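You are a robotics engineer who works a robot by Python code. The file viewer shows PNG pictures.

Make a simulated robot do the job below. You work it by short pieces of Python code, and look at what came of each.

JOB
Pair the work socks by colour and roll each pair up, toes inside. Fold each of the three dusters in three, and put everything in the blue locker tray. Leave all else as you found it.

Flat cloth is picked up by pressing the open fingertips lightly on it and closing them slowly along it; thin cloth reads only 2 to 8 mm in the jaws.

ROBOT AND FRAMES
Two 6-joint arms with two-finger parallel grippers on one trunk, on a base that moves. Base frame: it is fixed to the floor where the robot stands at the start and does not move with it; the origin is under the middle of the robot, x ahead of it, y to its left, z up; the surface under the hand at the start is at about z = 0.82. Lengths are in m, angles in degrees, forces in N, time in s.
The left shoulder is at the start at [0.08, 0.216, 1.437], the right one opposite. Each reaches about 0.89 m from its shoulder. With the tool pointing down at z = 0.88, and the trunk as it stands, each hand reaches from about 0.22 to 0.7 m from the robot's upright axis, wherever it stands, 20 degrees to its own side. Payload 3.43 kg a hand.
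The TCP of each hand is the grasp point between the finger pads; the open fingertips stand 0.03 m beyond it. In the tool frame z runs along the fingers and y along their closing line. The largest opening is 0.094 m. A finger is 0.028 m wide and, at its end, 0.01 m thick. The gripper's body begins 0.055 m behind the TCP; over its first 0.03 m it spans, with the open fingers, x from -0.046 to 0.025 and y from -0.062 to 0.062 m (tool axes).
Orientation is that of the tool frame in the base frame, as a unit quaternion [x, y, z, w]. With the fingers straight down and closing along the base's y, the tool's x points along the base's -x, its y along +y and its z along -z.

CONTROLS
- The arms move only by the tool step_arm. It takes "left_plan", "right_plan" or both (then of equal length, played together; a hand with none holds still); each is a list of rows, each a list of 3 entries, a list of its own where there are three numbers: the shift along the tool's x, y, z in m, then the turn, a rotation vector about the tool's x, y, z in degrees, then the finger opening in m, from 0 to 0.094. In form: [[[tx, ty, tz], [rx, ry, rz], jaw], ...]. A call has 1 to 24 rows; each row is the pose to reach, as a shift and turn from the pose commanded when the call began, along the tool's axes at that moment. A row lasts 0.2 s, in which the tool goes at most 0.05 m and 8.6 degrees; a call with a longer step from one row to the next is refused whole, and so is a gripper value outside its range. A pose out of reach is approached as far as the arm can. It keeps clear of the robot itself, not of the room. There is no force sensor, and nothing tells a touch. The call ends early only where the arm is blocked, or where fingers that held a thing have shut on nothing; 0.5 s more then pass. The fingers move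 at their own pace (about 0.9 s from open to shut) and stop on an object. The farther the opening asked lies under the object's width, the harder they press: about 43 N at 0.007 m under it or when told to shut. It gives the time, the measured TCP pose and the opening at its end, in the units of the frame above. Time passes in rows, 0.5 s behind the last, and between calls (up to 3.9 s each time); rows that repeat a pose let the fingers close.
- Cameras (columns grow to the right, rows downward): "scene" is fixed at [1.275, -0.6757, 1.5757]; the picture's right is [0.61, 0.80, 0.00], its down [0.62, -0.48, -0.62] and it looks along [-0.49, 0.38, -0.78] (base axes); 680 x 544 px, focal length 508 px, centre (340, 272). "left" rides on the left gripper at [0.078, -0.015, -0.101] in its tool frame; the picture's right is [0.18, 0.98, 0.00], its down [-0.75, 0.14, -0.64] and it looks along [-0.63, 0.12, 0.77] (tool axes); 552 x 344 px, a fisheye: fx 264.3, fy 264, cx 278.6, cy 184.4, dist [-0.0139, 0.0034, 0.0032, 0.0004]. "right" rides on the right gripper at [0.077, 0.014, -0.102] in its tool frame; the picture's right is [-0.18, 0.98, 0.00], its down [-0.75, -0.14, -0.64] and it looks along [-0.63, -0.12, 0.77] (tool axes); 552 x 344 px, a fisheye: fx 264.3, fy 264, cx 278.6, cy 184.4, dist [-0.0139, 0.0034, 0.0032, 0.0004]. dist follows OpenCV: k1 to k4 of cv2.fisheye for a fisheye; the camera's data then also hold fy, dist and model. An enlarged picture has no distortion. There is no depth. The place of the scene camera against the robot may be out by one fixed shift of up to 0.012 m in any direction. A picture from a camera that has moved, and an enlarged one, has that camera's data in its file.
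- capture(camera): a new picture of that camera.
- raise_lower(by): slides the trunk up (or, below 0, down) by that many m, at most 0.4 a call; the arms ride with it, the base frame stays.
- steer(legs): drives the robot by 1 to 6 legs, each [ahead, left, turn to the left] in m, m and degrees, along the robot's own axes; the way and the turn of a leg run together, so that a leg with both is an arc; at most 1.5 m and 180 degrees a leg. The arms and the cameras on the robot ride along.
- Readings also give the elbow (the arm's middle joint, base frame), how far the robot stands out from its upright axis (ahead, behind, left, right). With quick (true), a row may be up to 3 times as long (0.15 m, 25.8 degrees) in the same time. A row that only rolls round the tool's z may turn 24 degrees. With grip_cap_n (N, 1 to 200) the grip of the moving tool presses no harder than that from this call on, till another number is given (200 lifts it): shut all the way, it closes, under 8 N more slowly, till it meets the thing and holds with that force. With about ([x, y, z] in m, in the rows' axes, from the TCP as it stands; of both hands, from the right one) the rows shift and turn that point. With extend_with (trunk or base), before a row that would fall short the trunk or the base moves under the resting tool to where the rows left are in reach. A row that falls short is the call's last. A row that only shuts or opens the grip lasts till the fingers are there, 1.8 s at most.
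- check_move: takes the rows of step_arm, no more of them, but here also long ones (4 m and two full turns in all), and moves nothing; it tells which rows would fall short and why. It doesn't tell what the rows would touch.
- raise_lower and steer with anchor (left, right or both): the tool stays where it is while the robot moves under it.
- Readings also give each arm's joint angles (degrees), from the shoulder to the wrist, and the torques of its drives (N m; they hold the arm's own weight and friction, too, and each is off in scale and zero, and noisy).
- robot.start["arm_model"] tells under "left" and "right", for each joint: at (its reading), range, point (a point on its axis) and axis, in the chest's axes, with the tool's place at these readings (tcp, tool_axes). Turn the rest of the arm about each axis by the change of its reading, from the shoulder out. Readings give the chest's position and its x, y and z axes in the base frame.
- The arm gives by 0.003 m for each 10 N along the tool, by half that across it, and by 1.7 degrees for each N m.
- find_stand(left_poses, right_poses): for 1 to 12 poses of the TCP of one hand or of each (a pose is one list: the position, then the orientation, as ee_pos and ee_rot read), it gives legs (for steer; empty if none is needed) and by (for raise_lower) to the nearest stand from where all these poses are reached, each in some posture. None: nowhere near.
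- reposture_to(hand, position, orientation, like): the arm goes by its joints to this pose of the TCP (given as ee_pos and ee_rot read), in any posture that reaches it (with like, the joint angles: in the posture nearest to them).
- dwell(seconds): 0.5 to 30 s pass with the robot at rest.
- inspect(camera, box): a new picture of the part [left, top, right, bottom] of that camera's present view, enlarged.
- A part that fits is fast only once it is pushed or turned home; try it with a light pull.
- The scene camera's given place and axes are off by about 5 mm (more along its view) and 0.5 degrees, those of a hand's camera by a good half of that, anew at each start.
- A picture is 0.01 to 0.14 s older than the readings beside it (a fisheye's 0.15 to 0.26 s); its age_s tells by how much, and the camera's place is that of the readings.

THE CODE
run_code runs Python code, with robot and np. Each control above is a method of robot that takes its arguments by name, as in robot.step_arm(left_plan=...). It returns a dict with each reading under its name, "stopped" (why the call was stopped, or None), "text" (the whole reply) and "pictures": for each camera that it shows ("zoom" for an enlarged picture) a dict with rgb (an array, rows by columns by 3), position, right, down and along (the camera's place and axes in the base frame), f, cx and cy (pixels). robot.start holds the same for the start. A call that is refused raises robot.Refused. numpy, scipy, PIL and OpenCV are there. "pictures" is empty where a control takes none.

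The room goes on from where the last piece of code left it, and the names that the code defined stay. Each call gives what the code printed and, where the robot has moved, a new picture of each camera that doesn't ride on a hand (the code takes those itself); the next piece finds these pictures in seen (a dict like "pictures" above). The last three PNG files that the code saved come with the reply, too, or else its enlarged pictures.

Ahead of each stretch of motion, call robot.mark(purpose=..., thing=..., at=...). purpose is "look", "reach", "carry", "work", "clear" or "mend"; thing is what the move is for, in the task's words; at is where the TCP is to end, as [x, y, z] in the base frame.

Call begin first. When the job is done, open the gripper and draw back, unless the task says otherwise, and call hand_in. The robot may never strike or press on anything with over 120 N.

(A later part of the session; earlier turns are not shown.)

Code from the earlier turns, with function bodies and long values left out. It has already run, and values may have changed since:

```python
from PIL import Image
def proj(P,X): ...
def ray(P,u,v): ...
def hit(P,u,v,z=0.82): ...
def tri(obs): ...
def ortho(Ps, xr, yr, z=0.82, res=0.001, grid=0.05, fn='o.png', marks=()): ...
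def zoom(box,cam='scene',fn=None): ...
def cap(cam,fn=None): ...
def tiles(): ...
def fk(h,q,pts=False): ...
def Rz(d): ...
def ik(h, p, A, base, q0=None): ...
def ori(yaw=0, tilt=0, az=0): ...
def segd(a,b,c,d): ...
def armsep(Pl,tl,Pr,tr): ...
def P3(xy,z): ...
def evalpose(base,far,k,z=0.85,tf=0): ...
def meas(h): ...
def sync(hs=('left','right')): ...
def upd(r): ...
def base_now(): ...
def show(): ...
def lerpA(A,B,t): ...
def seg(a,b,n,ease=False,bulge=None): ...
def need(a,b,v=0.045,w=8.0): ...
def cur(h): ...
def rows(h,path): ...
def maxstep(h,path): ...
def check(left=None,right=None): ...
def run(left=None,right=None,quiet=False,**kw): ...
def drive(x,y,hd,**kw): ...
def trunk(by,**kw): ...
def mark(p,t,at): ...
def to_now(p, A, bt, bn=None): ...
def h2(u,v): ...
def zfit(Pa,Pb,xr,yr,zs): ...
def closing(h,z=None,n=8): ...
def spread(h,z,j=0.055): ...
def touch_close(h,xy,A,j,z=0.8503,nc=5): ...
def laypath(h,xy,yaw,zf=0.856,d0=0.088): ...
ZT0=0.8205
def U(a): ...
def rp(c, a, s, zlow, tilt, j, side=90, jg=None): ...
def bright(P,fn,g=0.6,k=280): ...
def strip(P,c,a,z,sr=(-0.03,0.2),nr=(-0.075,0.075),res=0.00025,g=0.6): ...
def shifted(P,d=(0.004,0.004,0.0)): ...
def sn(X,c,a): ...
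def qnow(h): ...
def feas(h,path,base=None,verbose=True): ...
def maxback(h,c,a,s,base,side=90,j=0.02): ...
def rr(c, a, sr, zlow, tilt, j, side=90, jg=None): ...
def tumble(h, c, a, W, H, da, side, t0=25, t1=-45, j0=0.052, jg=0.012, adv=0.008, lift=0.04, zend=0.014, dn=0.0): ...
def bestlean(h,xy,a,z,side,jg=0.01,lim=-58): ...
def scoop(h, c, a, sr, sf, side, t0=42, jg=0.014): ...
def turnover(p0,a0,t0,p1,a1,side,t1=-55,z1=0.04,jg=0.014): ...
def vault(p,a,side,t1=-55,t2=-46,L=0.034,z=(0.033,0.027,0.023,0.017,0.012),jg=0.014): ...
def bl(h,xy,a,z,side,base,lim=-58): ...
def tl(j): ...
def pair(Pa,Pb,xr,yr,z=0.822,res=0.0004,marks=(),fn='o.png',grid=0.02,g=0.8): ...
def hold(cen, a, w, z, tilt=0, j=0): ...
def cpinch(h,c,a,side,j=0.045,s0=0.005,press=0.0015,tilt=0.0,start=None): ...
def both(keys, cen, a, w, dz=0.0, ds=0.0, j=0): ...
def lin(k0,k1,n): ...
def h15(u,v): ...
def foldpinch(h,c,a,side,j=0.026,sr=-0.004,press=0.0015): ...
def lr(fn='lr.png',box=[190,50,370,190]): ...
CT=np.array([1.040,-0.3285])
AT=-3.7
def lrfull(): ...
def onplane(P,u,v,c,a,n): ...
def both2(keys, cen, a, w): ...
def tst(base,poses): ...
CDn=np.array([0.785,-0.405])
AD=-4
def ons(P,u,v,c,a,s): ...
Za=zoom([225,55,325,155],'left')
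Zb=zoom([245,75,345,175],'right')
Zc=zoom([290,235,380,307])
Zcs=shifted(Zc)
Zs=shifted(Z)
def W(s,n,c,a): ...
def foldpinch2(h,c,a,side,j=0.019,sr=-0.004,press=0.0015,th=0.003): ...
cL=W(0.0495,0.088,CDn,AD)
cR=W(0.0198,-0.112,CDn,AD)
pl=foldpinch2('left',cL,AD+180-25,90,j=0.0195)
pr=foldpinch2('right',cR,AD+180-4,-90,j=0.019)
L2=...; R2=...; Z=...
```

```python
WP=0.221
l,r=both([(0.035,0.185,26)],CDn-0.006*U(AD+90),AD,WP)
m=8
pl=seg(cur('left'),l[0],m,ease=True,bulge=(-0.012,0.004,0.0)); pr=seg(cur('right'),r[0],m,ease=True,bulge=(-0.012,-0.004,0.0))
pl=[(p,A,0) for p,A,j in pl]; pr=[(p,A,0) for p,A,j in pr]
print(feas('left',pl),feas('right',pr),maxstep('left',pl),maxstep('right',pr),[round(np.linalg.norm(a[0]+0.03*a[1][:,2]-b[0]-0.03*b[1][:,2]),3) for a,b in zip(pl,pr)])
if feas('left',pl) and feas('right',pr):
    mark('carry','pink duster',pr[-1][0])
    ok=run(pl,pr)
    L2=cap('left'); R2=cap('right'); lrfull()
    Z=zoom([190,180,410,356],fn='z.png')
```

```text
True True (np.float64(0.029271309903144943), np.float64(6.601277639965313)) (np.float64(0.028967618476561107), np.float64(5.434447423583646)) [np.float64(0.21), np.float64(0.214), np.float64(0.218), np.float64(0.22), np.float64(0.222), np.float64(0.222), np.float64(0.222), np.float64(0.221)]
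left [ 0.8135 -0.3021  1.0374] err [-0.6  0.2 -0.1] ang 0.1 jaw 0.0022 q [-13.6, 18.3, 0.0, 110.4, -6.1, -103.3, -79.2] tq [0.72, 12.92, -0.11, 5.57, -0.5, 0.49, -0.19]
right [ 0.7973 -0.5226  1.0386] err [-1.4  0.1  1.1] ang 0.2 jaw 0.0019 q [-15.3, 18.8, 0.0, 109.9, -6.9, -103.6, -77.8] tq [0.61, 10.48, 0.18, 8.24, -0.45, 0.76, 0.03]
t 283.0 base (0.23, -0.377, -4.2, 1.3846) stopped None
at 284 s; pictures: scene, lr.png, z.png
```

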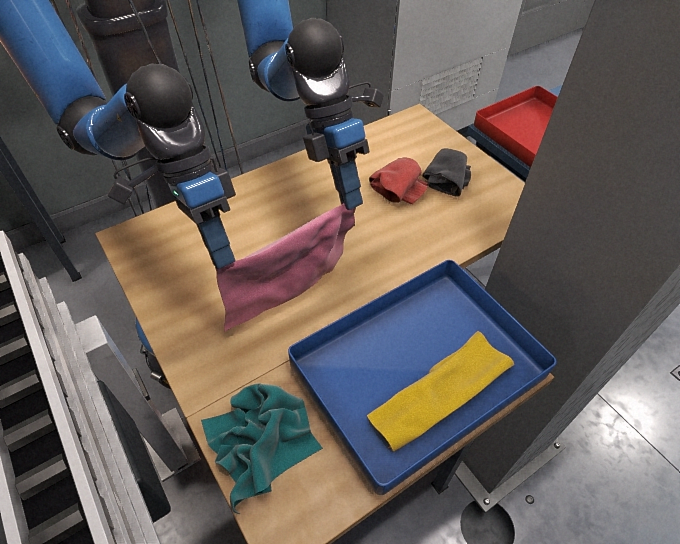

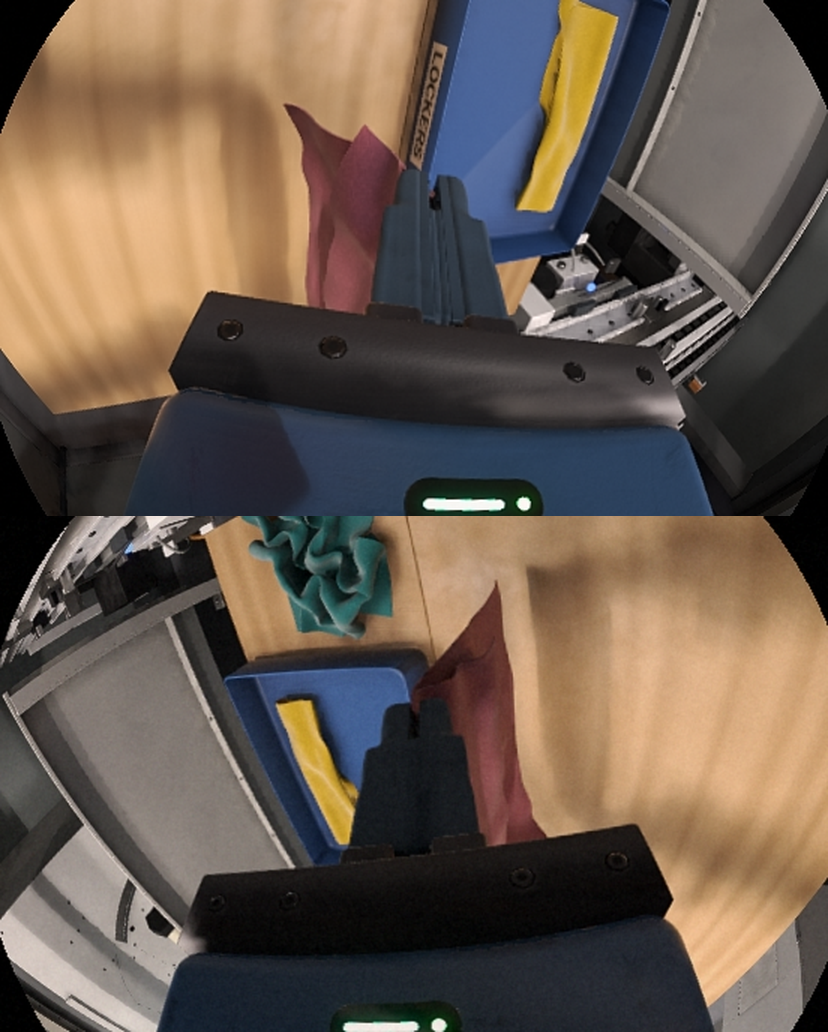

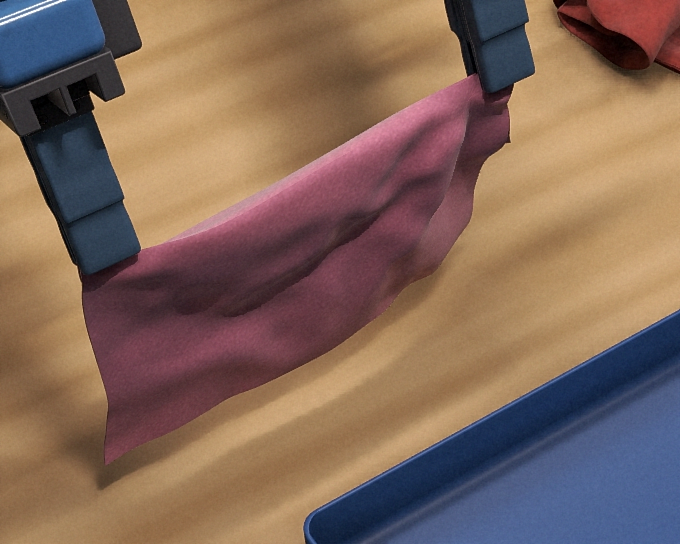

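```python
Za=zoom([160,45,320,205],'left'); bright(Za,'a.png',0.6,290)
Zb=zoom([240,25,420,225],'right'); bright(Zb,'b.png',0.6,290)
Zc=zoom([205,190,385,340]); bright(Zc,'c.png',0.7,290)
```

```text
at 285 s; pictures: a.png, b.png, c.png
```

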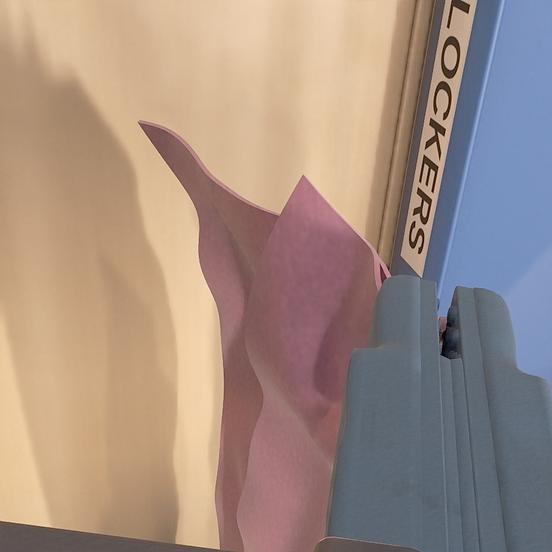

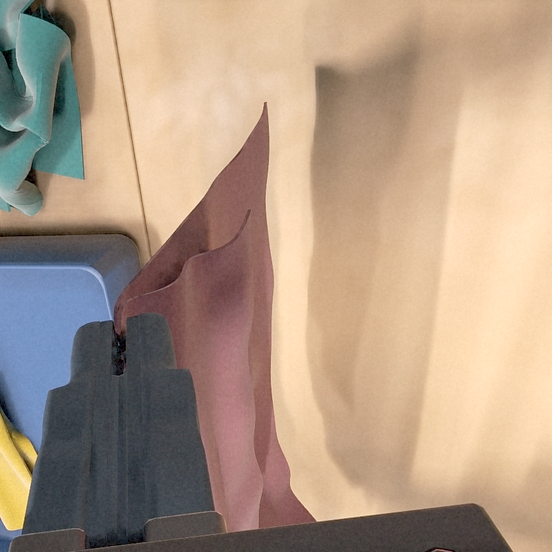

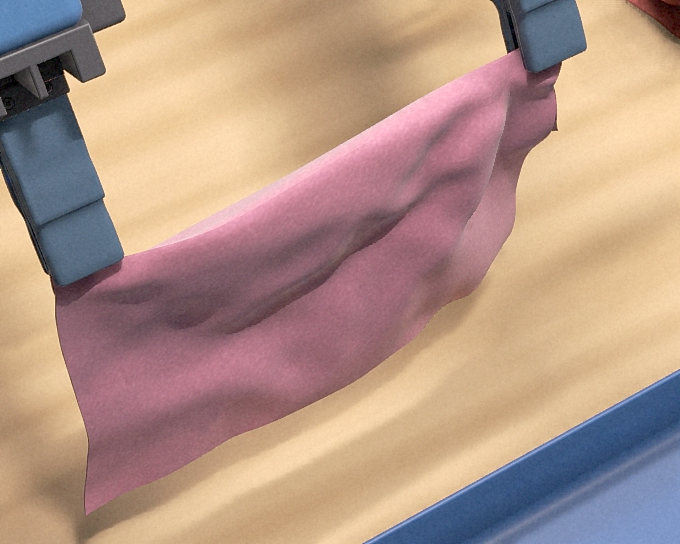

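```python
Zcs=shifted(Zc)
for nm,obs in (('Lfree',[(Za,139,122),(Zcs,514,215)]),('Lfree2',[(Za,139,122),(Zcs,516,195)]),('Rfree',[(Zb,266,102),(Zcs,86,515)]),('Lflap',[(Za,303,175),(Zcs,557,130)])):
    X,e=tri(obs); print(nm,sn(X,CDn,AD),np.round(e,4))
print('Rflap',[onplane(Zb,249,210,CDn,AD,n) for n in (-0.125,-0.13,-0.135)])
print('Lfree',[onplane(Za,139,122,CDn,AD,n) for n in (0.1,0.11,0.12)])
for h in ('left','right'): print(h, sn(meas(h)[0]+0.03*meas(h)[1][:,2],CDn,AD))
b=base_now()
for z in (1.30,1.32,1.34):
    poses=[]
    for k,nm in (((-0.1,0.2,36),'in'),((-0.085,0.155,35),'touch'),((0.015,0.07,42),'far'),((-0.035,0.012,35),'end')):
        l,r=both([k],CT,AT,WP); poses+=[(nm+'L','left',l[0]),(nm+'R','right',r[0])]
    print(z,tst(b[:3]+(z,),poses))
poses=[('L','left',cur('left')),('R','right',cur('right'))]
print(sn(np.r_[CDn,ZT0],CT,AT))
```

```text
Lfree [0.0076 0.106  0.0556] [0.0001 0.0001]
Lfree2 [0.0054 0.109  0.0666] [0.0005 0.0005]
Rfree [ 0.0374 -0.1456  0.037 ] [0.0019 0.0019]
Lflap [0.0296 0.1173 0.1298] [0.002 0.002]
Rflap [array([ 0.025 , -0.125 ,  0.1061]), array([ 0.0206, -0.13  ,  0.1204]), array([ 0.0161, -0.135 ,  0.1347])]
Lfree [array([0.0112, 0.1   , 0.0358]), array([0.0054, 0.11  , 0.0685]), array([-0.0004,  0.12  ,  0.1013])]
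left [0.0344 0.1047 0.1899]
right [ 0.0335 -0.1165  0.1911]
1.3 inL ok el101 wr-99 | inR ok el89 wr-95 | touchL ok el94 wr-92 | touchR ok el82 wr-88 | farL ok el61 wr-59 | farR ok el43 wr-53 | endL ok el64 wr-64 | endR ok el48 wr-58
1.32 inL ok el100 wr-96 | inR ok el88 wr-93 | touchL ok el93 wr-89 | touchR ok el81 wr-86 | farL ok el58 wr-56 | farR ok el37 wr-49 | endL ok el61 wr-60 | endR ok el42 wr-54
1.34 inL ok el99 wr-93 | inR ok el87 wr-90 | touchL ok el91 wr-86 | touchR ok el79 wr-83 | farL ok el54 wr-52 | farR ok el31 wr-44 | endL ok el57 wr-56 | endR ok el36 wr-49
[-0.2495 -0.0928  0.    ]
at 285 s; pictures: none, as the robot has not moved
```

```python
CP=CT+0.003*U(AT+90)
l,r=both([(-0.096,0.248,34)],CP,AT,WP)
m=7
pl=seg(cur('left'),l[0],m,ease=True,bulge=(0,0,0.012)); pr=seg(cur('right'),r[0],m,ease=True,bulge=(0,0,0.012))
print(feas('left',pl),feas('right',pr),maxstep('left',pl))
if feas('left',pl) and feas('right',pr):
    mark('carry','pink duster',pr[-1][0]-np.array([0,0,0.065]))
    ok=run(pl,pr,quiet=True)
    trunk(-0.065)
    L2=cap('left'); R2=cap('right'); lrfull()
    Z=zoom([290,240,510,416],fn='z.png')
```

```text
True True (np.float64(0.029408746910819444), np.float64(1.4237389131628835))
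left [ 0.9356 -0.2074  1.0348] err [0. 0. 0.] ang 0.0 jaw 0.0022 q [0.5, 32.8, 0.0, 96.0, 0.3, -94.7, -90.1] tq [1.25, 16.97, 0.01, 5.81, -0.18, 0.81, -0.17]
right [ 0.9198 -0.4277  1.0355] err [0. 0. 0.] ang 0.0 jaw 0.0019 q [-23.3, 39.0, 0.0, 84.5, -12.8, -91.8, -71.2] tq [0.27, 14.95, 0.14, 8.71, -0.56, 0.86, 0.05]
t 288.3 base (0.2301, -0.377, -4.2, 1.3198) stopped None
at 289 s; pictures: scene, lr.png, z.png
```

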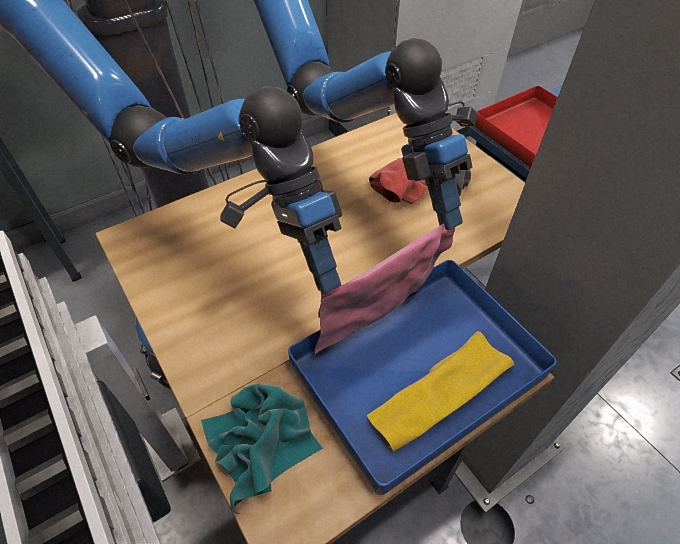

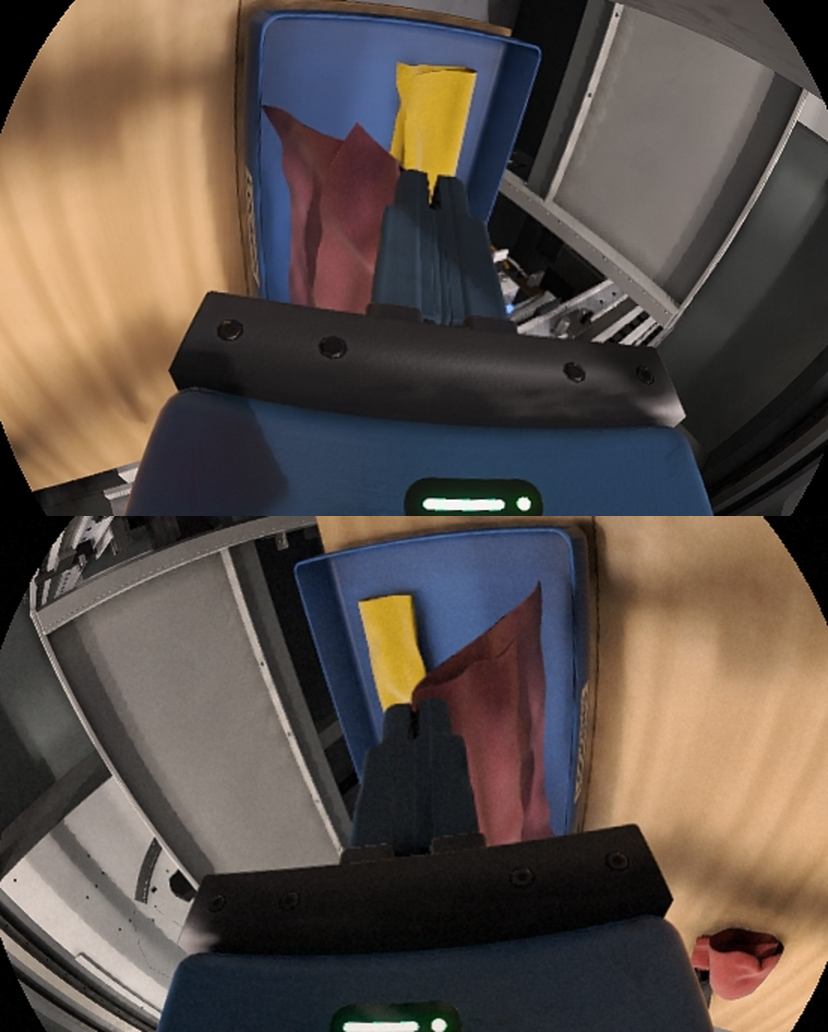

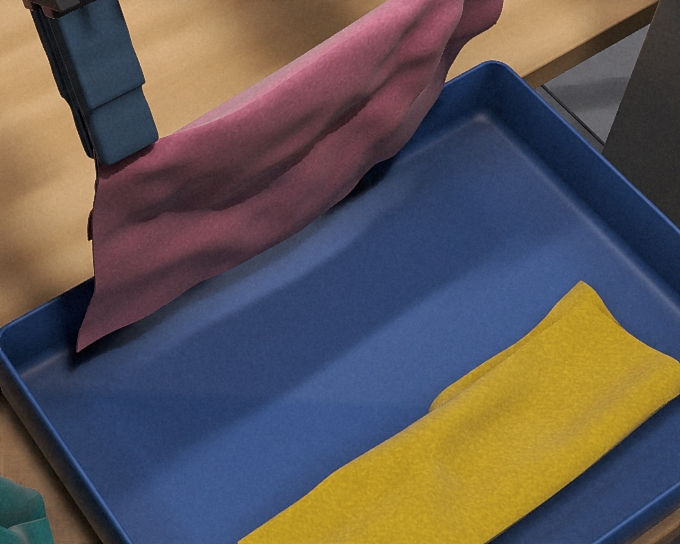

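```python
keys=[(-0.096,0.167,34),(-0.086,0.154,35),(-0.069,0.142,36),(-0.052,0.128,37),(-0.035,0.113,38),(-0.018,0.097,39),(-0.002,0.081,41)]
pl,pr=both(keys,CP,AT,WP)
print(feas('left',pl),feas('right',pr),maxstep('left',pl))
if feas('left',pl) and feas('right',pr):
    mark('work','pink duster',pr[-1][0])
    ok=run(pl,pr)
    L2=cap('left'); R2=cap('right'); lrfull()
    Z=zoom([300,270,510,438],fn='z.png')
```

```text
True True (np.float64(0.023166097008869645), np.float64(1.9999999999999918))
left [ 1.025  -0.2132  0.9313] err [-0.7  0.6 -0.4] ang 0.3 jaw 0.0022 q [0.3, 37.5, 0.0, 64.9, -0.3, -61.5, -89.9] tq [1.31, 19.57, -0.1, 6.74, -0.34, 0.91, -0.32]
right [ 1.0127 -0.4343  0.9317] err [1.3 0.1 0. ] ang 0.4 jaw 0.0019 q [-20.4, 46.6, 0.0, 48.0, -15.5, -55.9, -65.7] tq [1.62, 17.07, 0.11, 9.99, -0.49, 0.74, -0.05]
t 291.7 base (0.2301, -0.377, -4.2, 1.3198) stopped None
at 292 s; pictures: scene, lr.png, z.png
```

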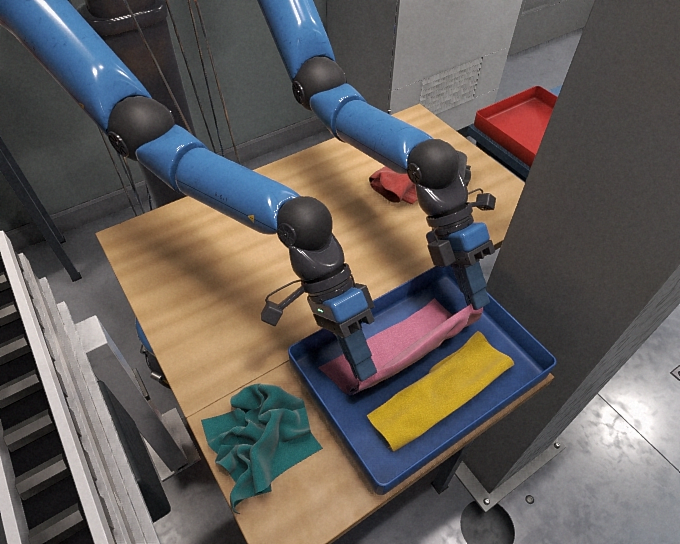

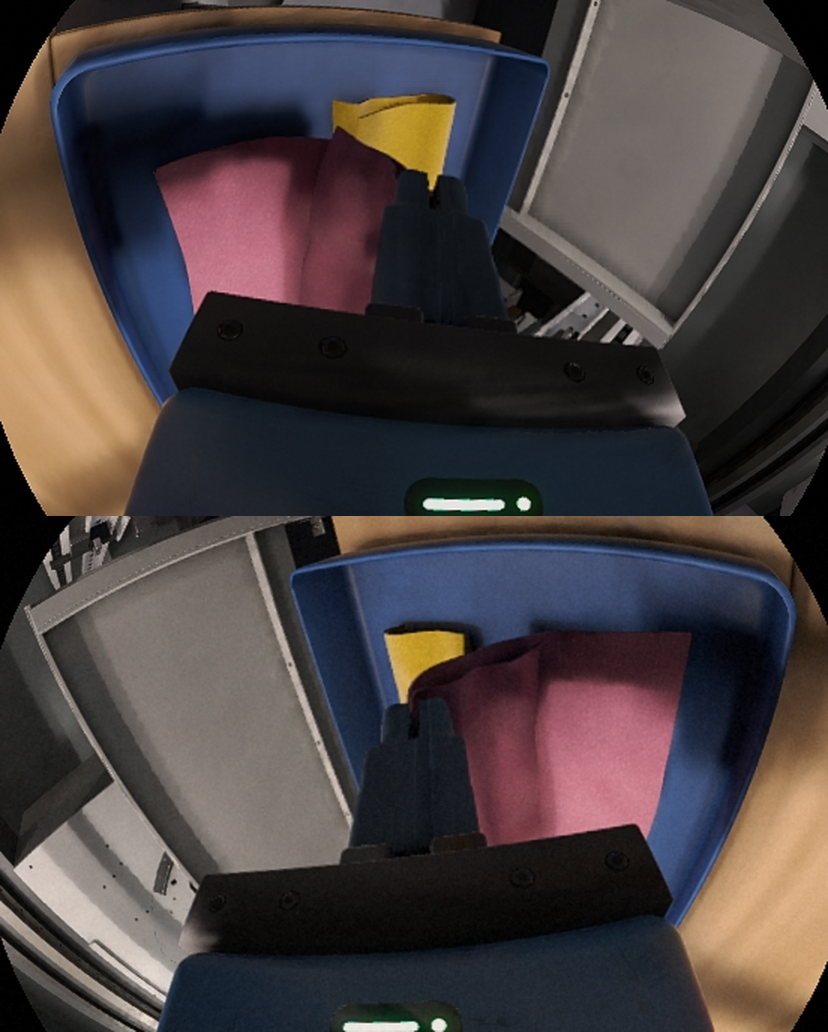

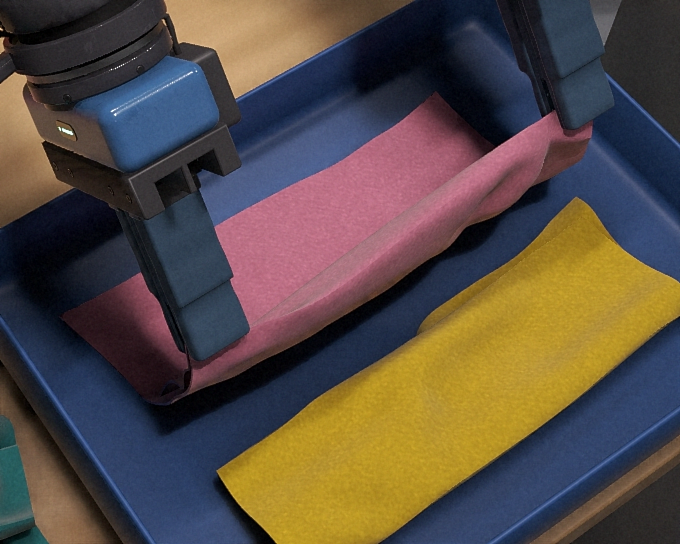

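```python
Zs=shifted(Z)
for nm,obs in (('L',[(L2,*h15(154,171)),(Zs,437,92)]),('R',[(R2,*h15(691,116)),(Zs,61,317)])):
    X,e=tri(obs); print(nm,sn(X,CP,AT),np.round(e,4), [sn(hit(o[0],o[1],o[2],ZT0+0.005),CP,AT) for o in obs])
for uv in [(390,128),(335,163),(280,190),(222,221),(130,279)]: print('S edge',sn(hit(Zs,*uv,ZT0+0.005),CP,AT))
for uv in [(220,148),(275,137)]: print('L side',sn(hit(L2,*h15(*uv),ZT0+0.005),CP,AT))
for uv in [(620,116),(545,116)]: print('R side',sn(hit(R2,*h15(*uv),ZT0+0.005),CP,AT))
print('Lflap',[onplane(L2,*h15(336,126),CP,AT,n) for n in (0.117,0.123)],'Rflap',[onplane(R2,*h15(541,132),CP,AT,n) for n in (-0.12,-0.126)])
bright(L2,'a.png'); bright(R2,'b.png')
```

```text
L [-0.0884  0.1101  0.002 ] [0.001 0.001] [array([-0.0878,  0.1119,  0.005 ]), array([-0.0879,  0.1079,  0.005 ])]
R [-0.0854 -0.1402  0.007 ] [0.0016 0.0016] [array([-0.0853, -0.1379,  0.005 ]), array([-0.086 , -0.1413,  0.005 ])]
S edge [-0.0836  0.0707  0.005 ]
S edge [-0.0823  0.0314  0.005 ]
S edge [-0.085  -0.0037  0.005 ]
S edge [-0.0866 -0.0407  0.005 ]
S edge [-0.0847 -0.1002  0.005 ]
L side [-0.055   0.1153  0.005 ]
L side [-0.0264  0.1154  0.005 ]
R side [-0.0529 -0.1309  0.005 ]
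R side [-0.0145 -0.1246  0.005 ]
Lflap [array([0.008 , 0.117 , 0.0063]), array([-0.0012,  0.123 ,  0.0211])] Rflap [array([-0.0171, -0.12  ,  0.0156]), array([-0.0241, -0.126 ,  0.0297])]
at 292 s; pictures: a.png, b.png
```

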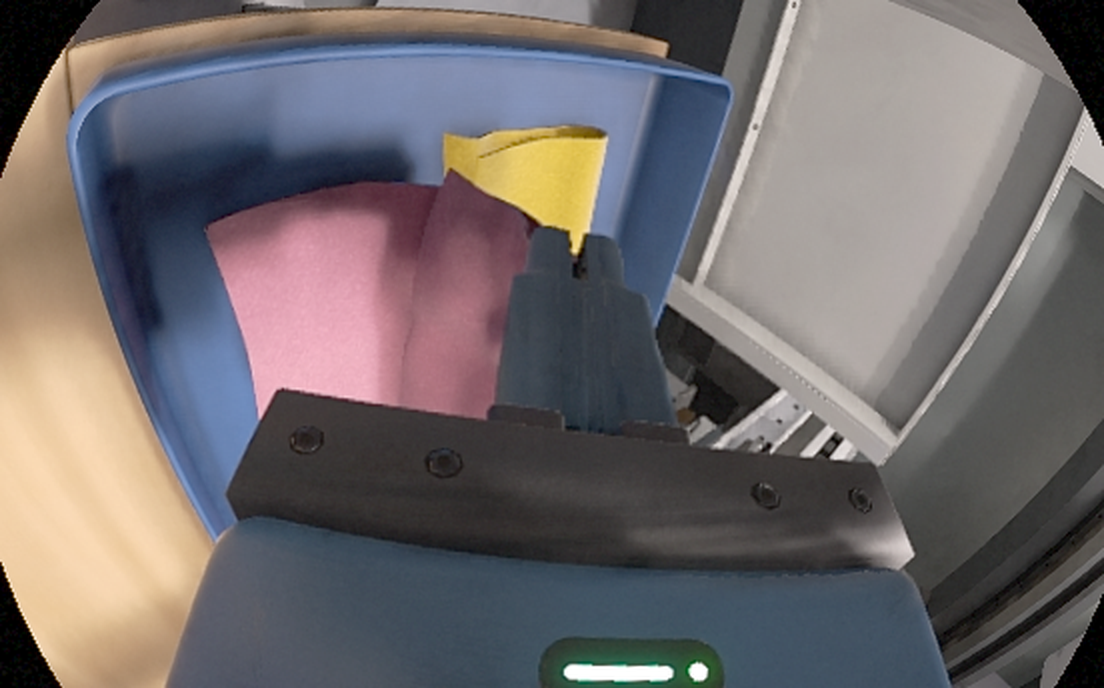

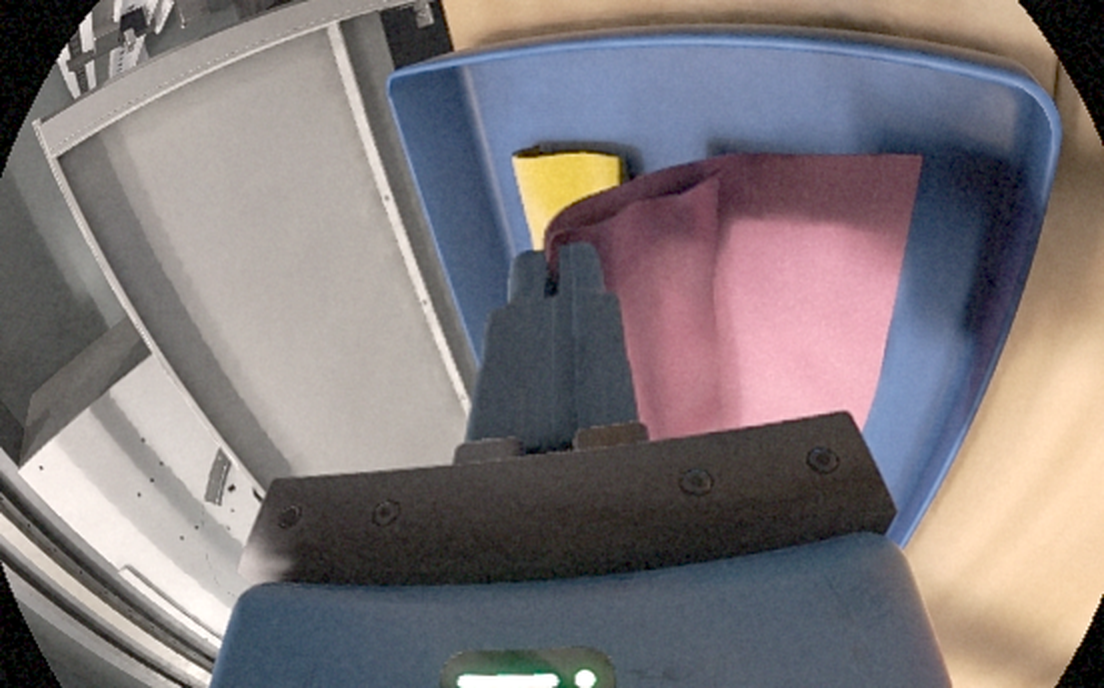

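```python
keys=[(0.012,0.081,42),(0.026,0.08,44)]
pl,pr=both(keys,CP+0.003*U(AT+90),AT,WP)
print(feas('left',pl),feas('right',pr),maxstep('left',pl))
if feas('left',pl) and feas('right',pr):
    mark('work','pink duster',pr[-1][0])
    ok=run(pl,pr)
    L2=cap('left'); R2=cap('right'); lrfull()
    Z=zoom([300,270,510,438],fn='z.png')
    Image.fromarray(strip(shifted(Z),CP,AT,ZT0+0.005,(-0.13,0.11),(-0.17,0.17),res=0.0004,g=1)).save('a.png')
```

```text
True True (np.float64(0.01393600781288553), np.float64(1.999999999999989))
left [ 1.0523 -0.212   0.9297] err [-0.4  0.6 -0.4] ang 0.1 jaw 0.0022 q [0.6, 41.3, 0.0, 56.3, 0.2, -53.5, -90.5] tq [1.35, 20.87, 0.01, 7.63, -0.4, 0.98, -0.17]
right [ 1.0392 -0.4336  0.9301] err [ 0.8 -0.5  0. ] ang 0.5 jaw 0.0019 q [-20.1, 53.0, 0.0, 34.0, -18.7, -46.1, -61.9] tq [1.92, 17.93, -0.09, 10.54, -0.49, 0.98, -0.01]
t 292.6 base (0.2301, -0.377, -4.2, 1.3197) stopped None
at 293 s; pictures: scene, lr.png, z.png, a.png
```

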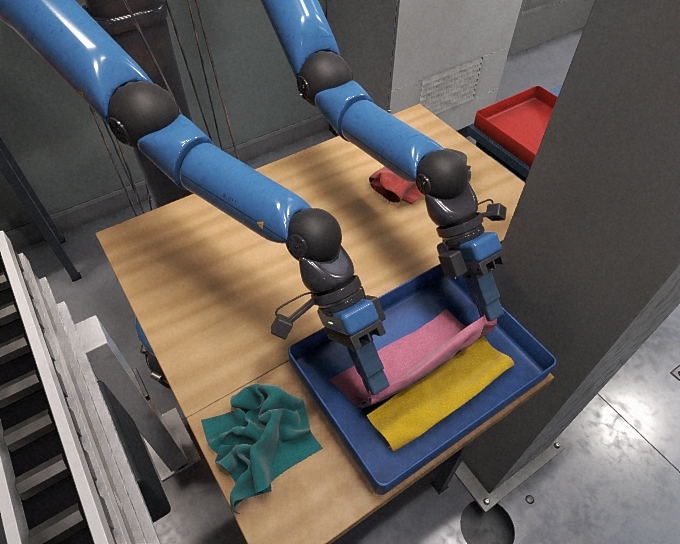

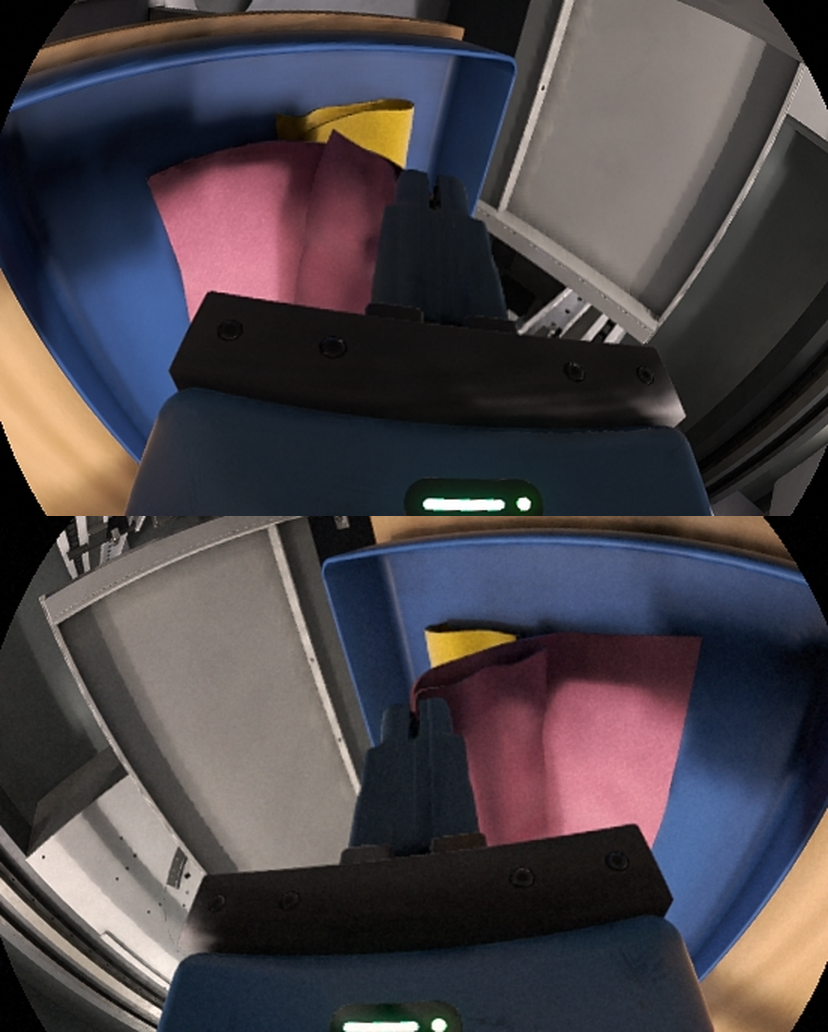

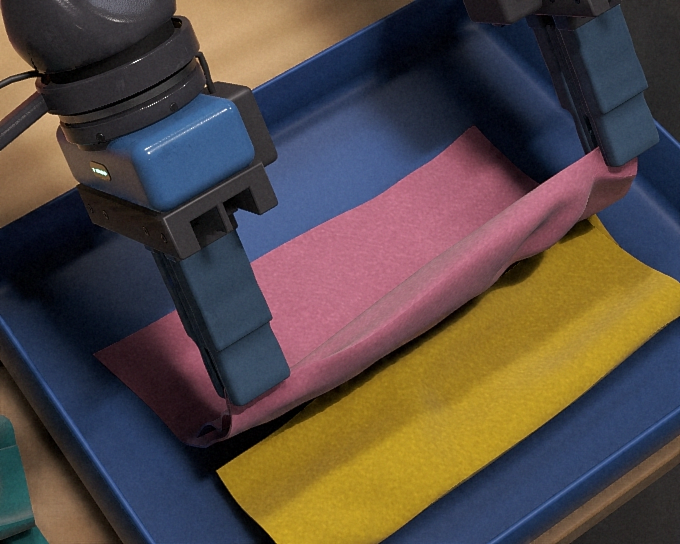

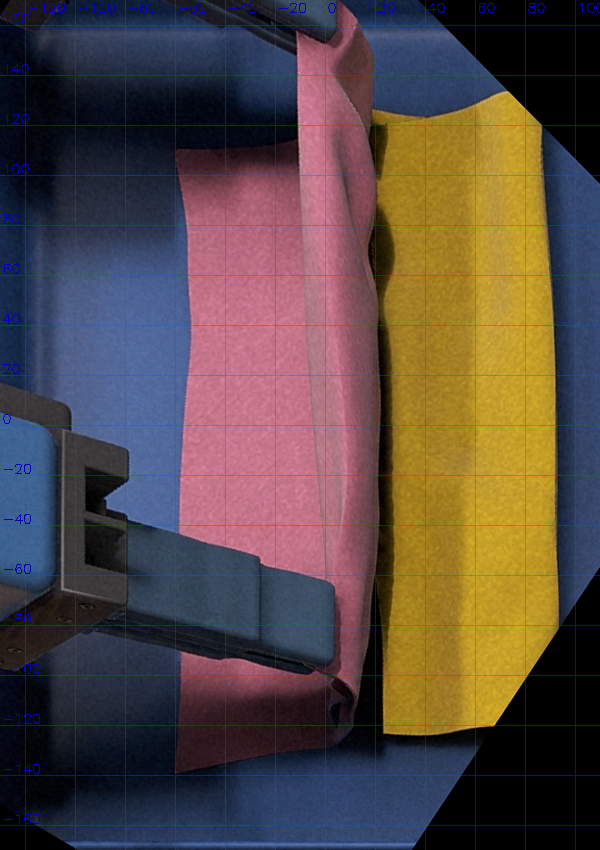

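```python
keys=[(0.023,0.07,44,0,0,0.002),(0.012,0.06,42,0,0,0.0),(-0.004,0.05,40,0,0,-0.002),(-0.02,0.038,38,0,0,-0.005),(-0.035,0.025,36,0,0,-0.007),(-0.045,0.013,35,0,0,-0.008)]
pl,pr=both2(keys,CP,AT,WP)
print(feas('left',pl),feas('right',pr),maxstep('left',pl))
if feas('left',pl) and feas('right',pr):
    mark('work','pink duster',pr[-1][0])
    ok=run(pl,pr)
    Za=zoom([200,70,370,200],'left'); bright(Za,'a.png',0.55,300)
    Zb=zoom([190,70,360,200],'right'); bright(Zb,'b.png',0.55,300)
    Z=zoom([300,270,510,438],fn='z.png')
```

```text
True True (np.float64(0.01937556866010224), np.float64(2.000000000000018))
left [ 0.9839 -0.2184  0.864 ] err [-0.8  0.8 -0.7] ang 0.2 jaw 0.0022 q [-0.5, 32.2, 0.0, 64.3, -0.5, -61.5, -89.4] tq [0.67, 18.22, 0.16, 6.82, -0.33, 0.74, -0.19]
right [ 0.9709 -0.4396  0.8642] err [ 0.4  0.1 -0.5] ang 0.5 jaw 0.0019 q [-20.5, 40.9, 0.0, 48.9, -13.4, -56.7, -65.7] tq [1.39, 16.16, -0.03, 9.46, -0.53, 0.79, 0.04]
t 294.4 base (0.2301, -0.377, -4.2, 1.3198) stopped None
at 294 s; pictures: scene, a.png, b.png, z.png
```

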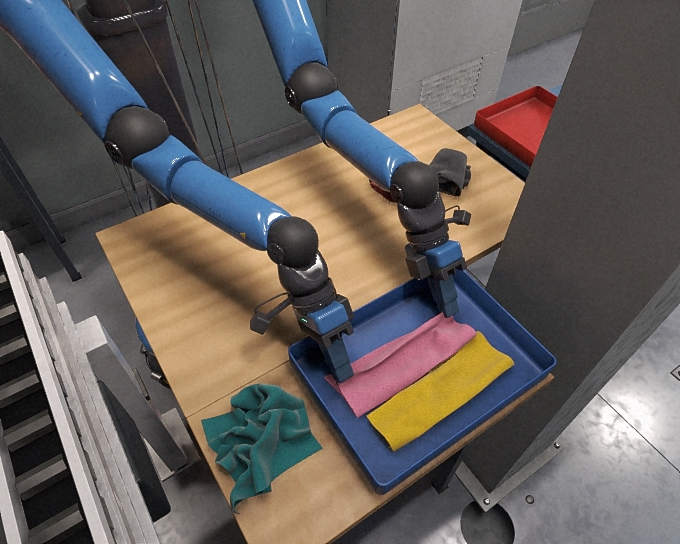

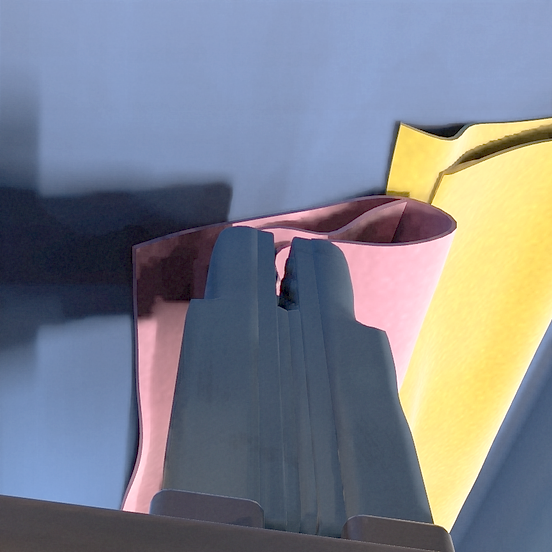

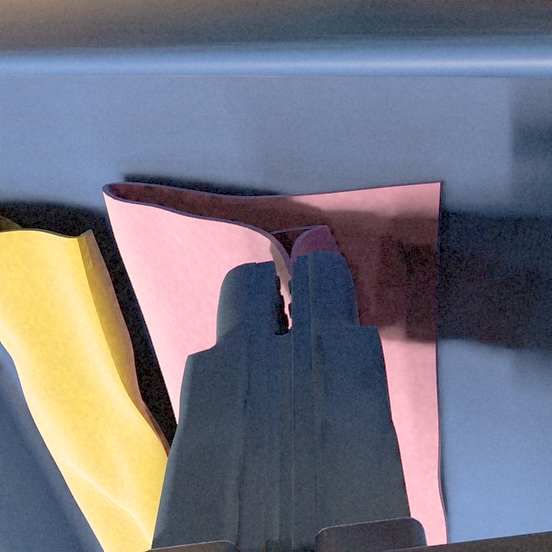

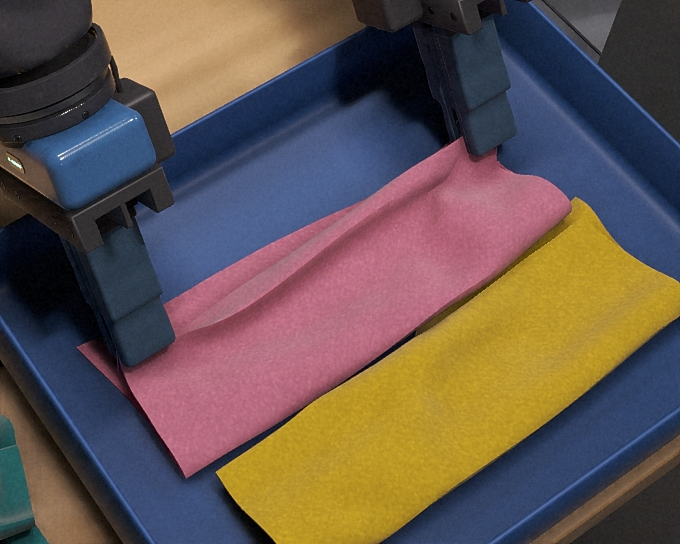

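```python
Zb2=zoom([250,95,330,165],'right'); bright(Zb2,'b.png',0.45,330)
Za2=zoom([250,95,350,175],'left'); bright(Za2,'a.png',0.45,330)
for nm,uv,z in (('Rfree',(441,183),0.005),('Rapex',(105,188),0.009),('Rloop',(328,226),0.008),('Rloop',(328,226),0.012)): print(nm,sn(hit(Zb,*uv,ZT0+z),CP,AT))
for nm,uv,z in (('Lfree',(133,246),0.005),('Lapex',(456,222),0.013),('Lflap',(406,201),0.007)): print(nm,sn(hit(Za,*uv,ZT0+z),CP,AT))
Image.fromarray(strip(shifted(Z),CP,AT,ZT0+0.01,(-0.13,0.11),(-0.17,0.17),res=0.0004,g=1)).save('c.png')
```

```text
Rfree [-0.0717 -0.1415  0.005 ]
Rapex [ 0.0114 -0.1353  0.009 ]
Rloop [-0.049  -0.1325  0.008 ]
Rloop [-0.052  -0.1348  0.012 ]
Lfree [-0.0659  0.1131  0.005 ]
Lapex [0.0155 0.1126 0.013 ]
Lflap [0.0028 0.1163 0.007 ]
at 294 s; pictures: b.png, a.png, c.png
```

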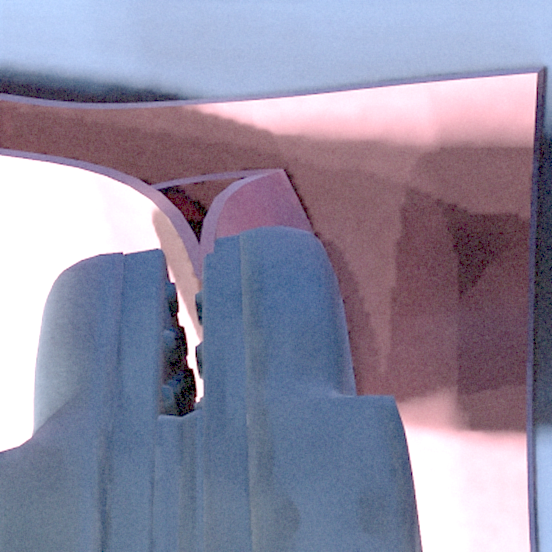

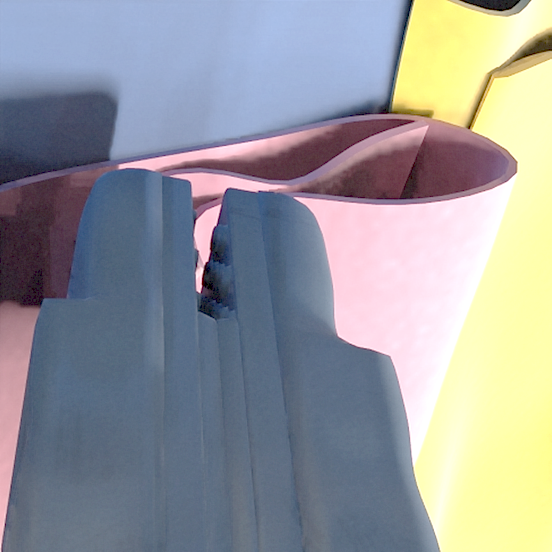

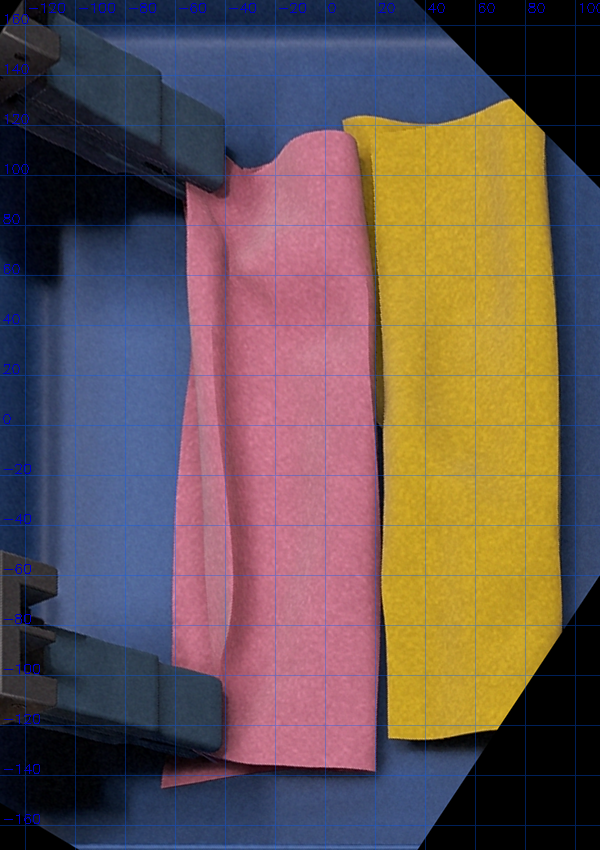

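```python
keys=[(-0.052,0.011,35,0,0.007,-0.009),(-0.052,0.01,35,0.015,0.007,-0.009),(-0.06,0.015,35,0.016,0.007,-0.009),(-0.068,0.027,34,0.016,0.006,-0.009),(-0.074,0.045,32,0.018,0.004,-0.009),(-0.082,0.072,28,0.022,0.002,-0.012),(-0.098,0.098,24,0.03,0.0,-0.02)]
pl,pr=both2(keys,CP,AT,WP)
print(feas('left',pl),feas('right',pr),maxstep('left',pl))
if feas('left',pl) and feas('right',pr):
    mark('clear','pink duster',pr[-1][0])
    ok=run(pl,pr)
    L2=cap('left'); R2=cap('right'); lrfull()
    Z=zoom([300,270,530,454],fn='z.png')
    Image.fromarray(strip(shifted(Z),CP,AT,ZT0+0.01,(-0.13,0.11),(-0.17,0.17),res=0.0004,g=1)).save('c.png')
```

```text
True True (np.float64(0.03215410510453952), np.float64(4.000000000000004))
left [ 0.935  -0.2276  0.9551] err [-1.1  0.5 -1. ] ang 0.2 jaw 0.0301 q [-1.8, 33.0, 0.0, 83.1, -0.9, -91.8, -88.2] tq [0.21, 17.63, -0.17, 5.97, -0.03, 0.62, -0.12]
right [ 0.9224 -0.4487  0.9559] err [ 0.6 -0.1 -0.2] ang 0.3 jaw 0.0298 q [-19.8, 39.1, 0.0, 72.2, -7.5, -88.5, -71.9] tq [-0.22, 15.5, 0.18, 9.69, -0.29, 0.67, 0.01]
t 296.7 base (0.2301, -0.377, -4.2, 1.3198) stopped None
at 297 s; pictures: scene, lr.png, z.png, c.png
```

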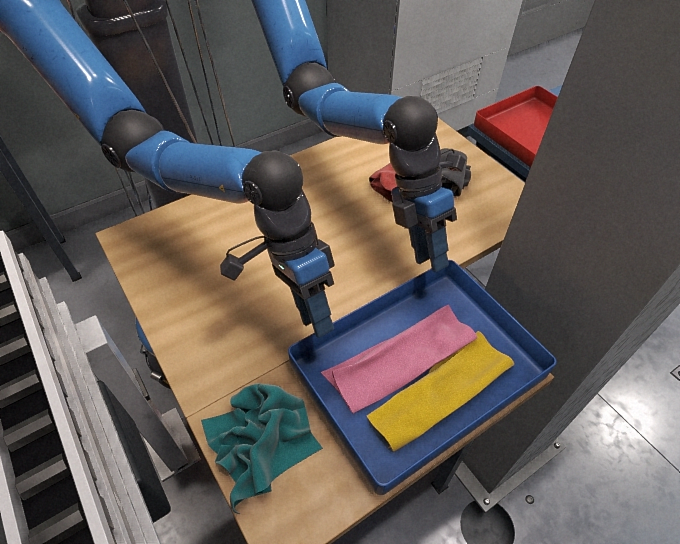

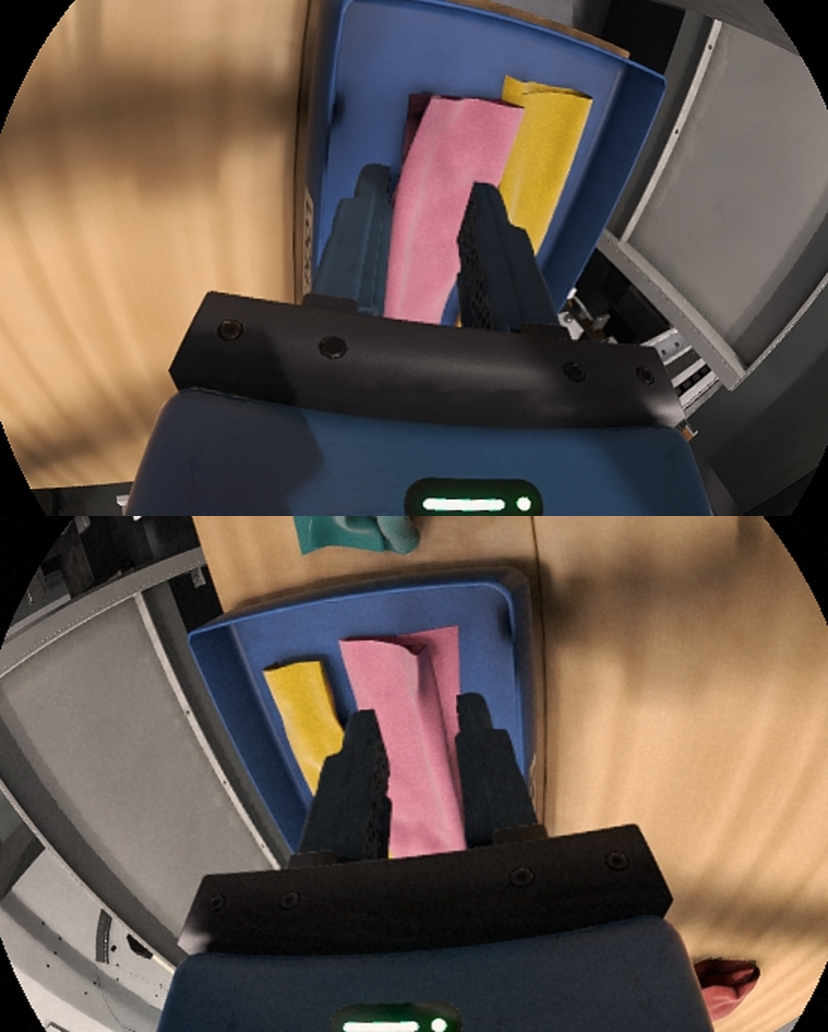

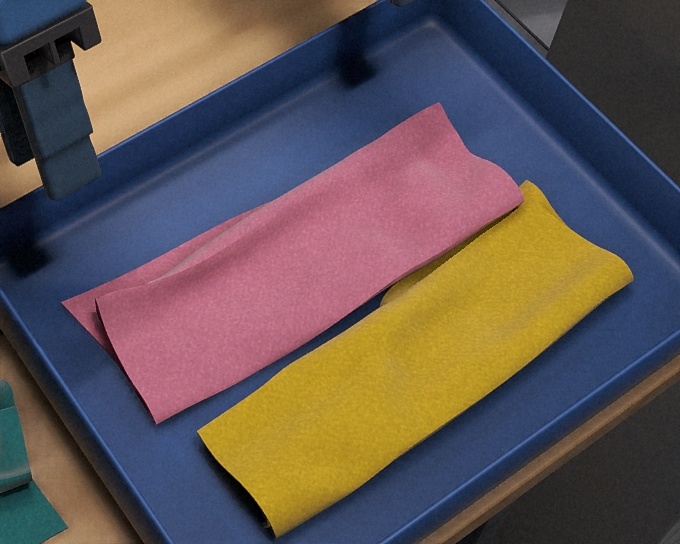

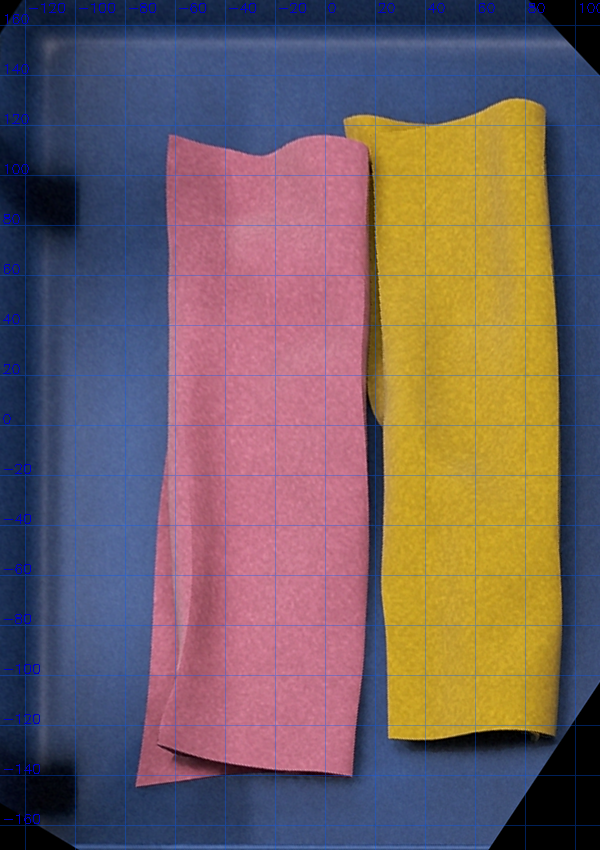

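```python
Zb=zoom([215,55,325,145],'right'); bright(Zb,'b.png',0.6,290)
Za=zoom([255,35,405,135],'left'); bright(Za,'a.png',0.6,290)
Zc=zoom([0,200,330,544]); bright(Zc,'c.png',0.7,280)
```

```text
at 297 s; pictures: b.png, a.png, c.png
```

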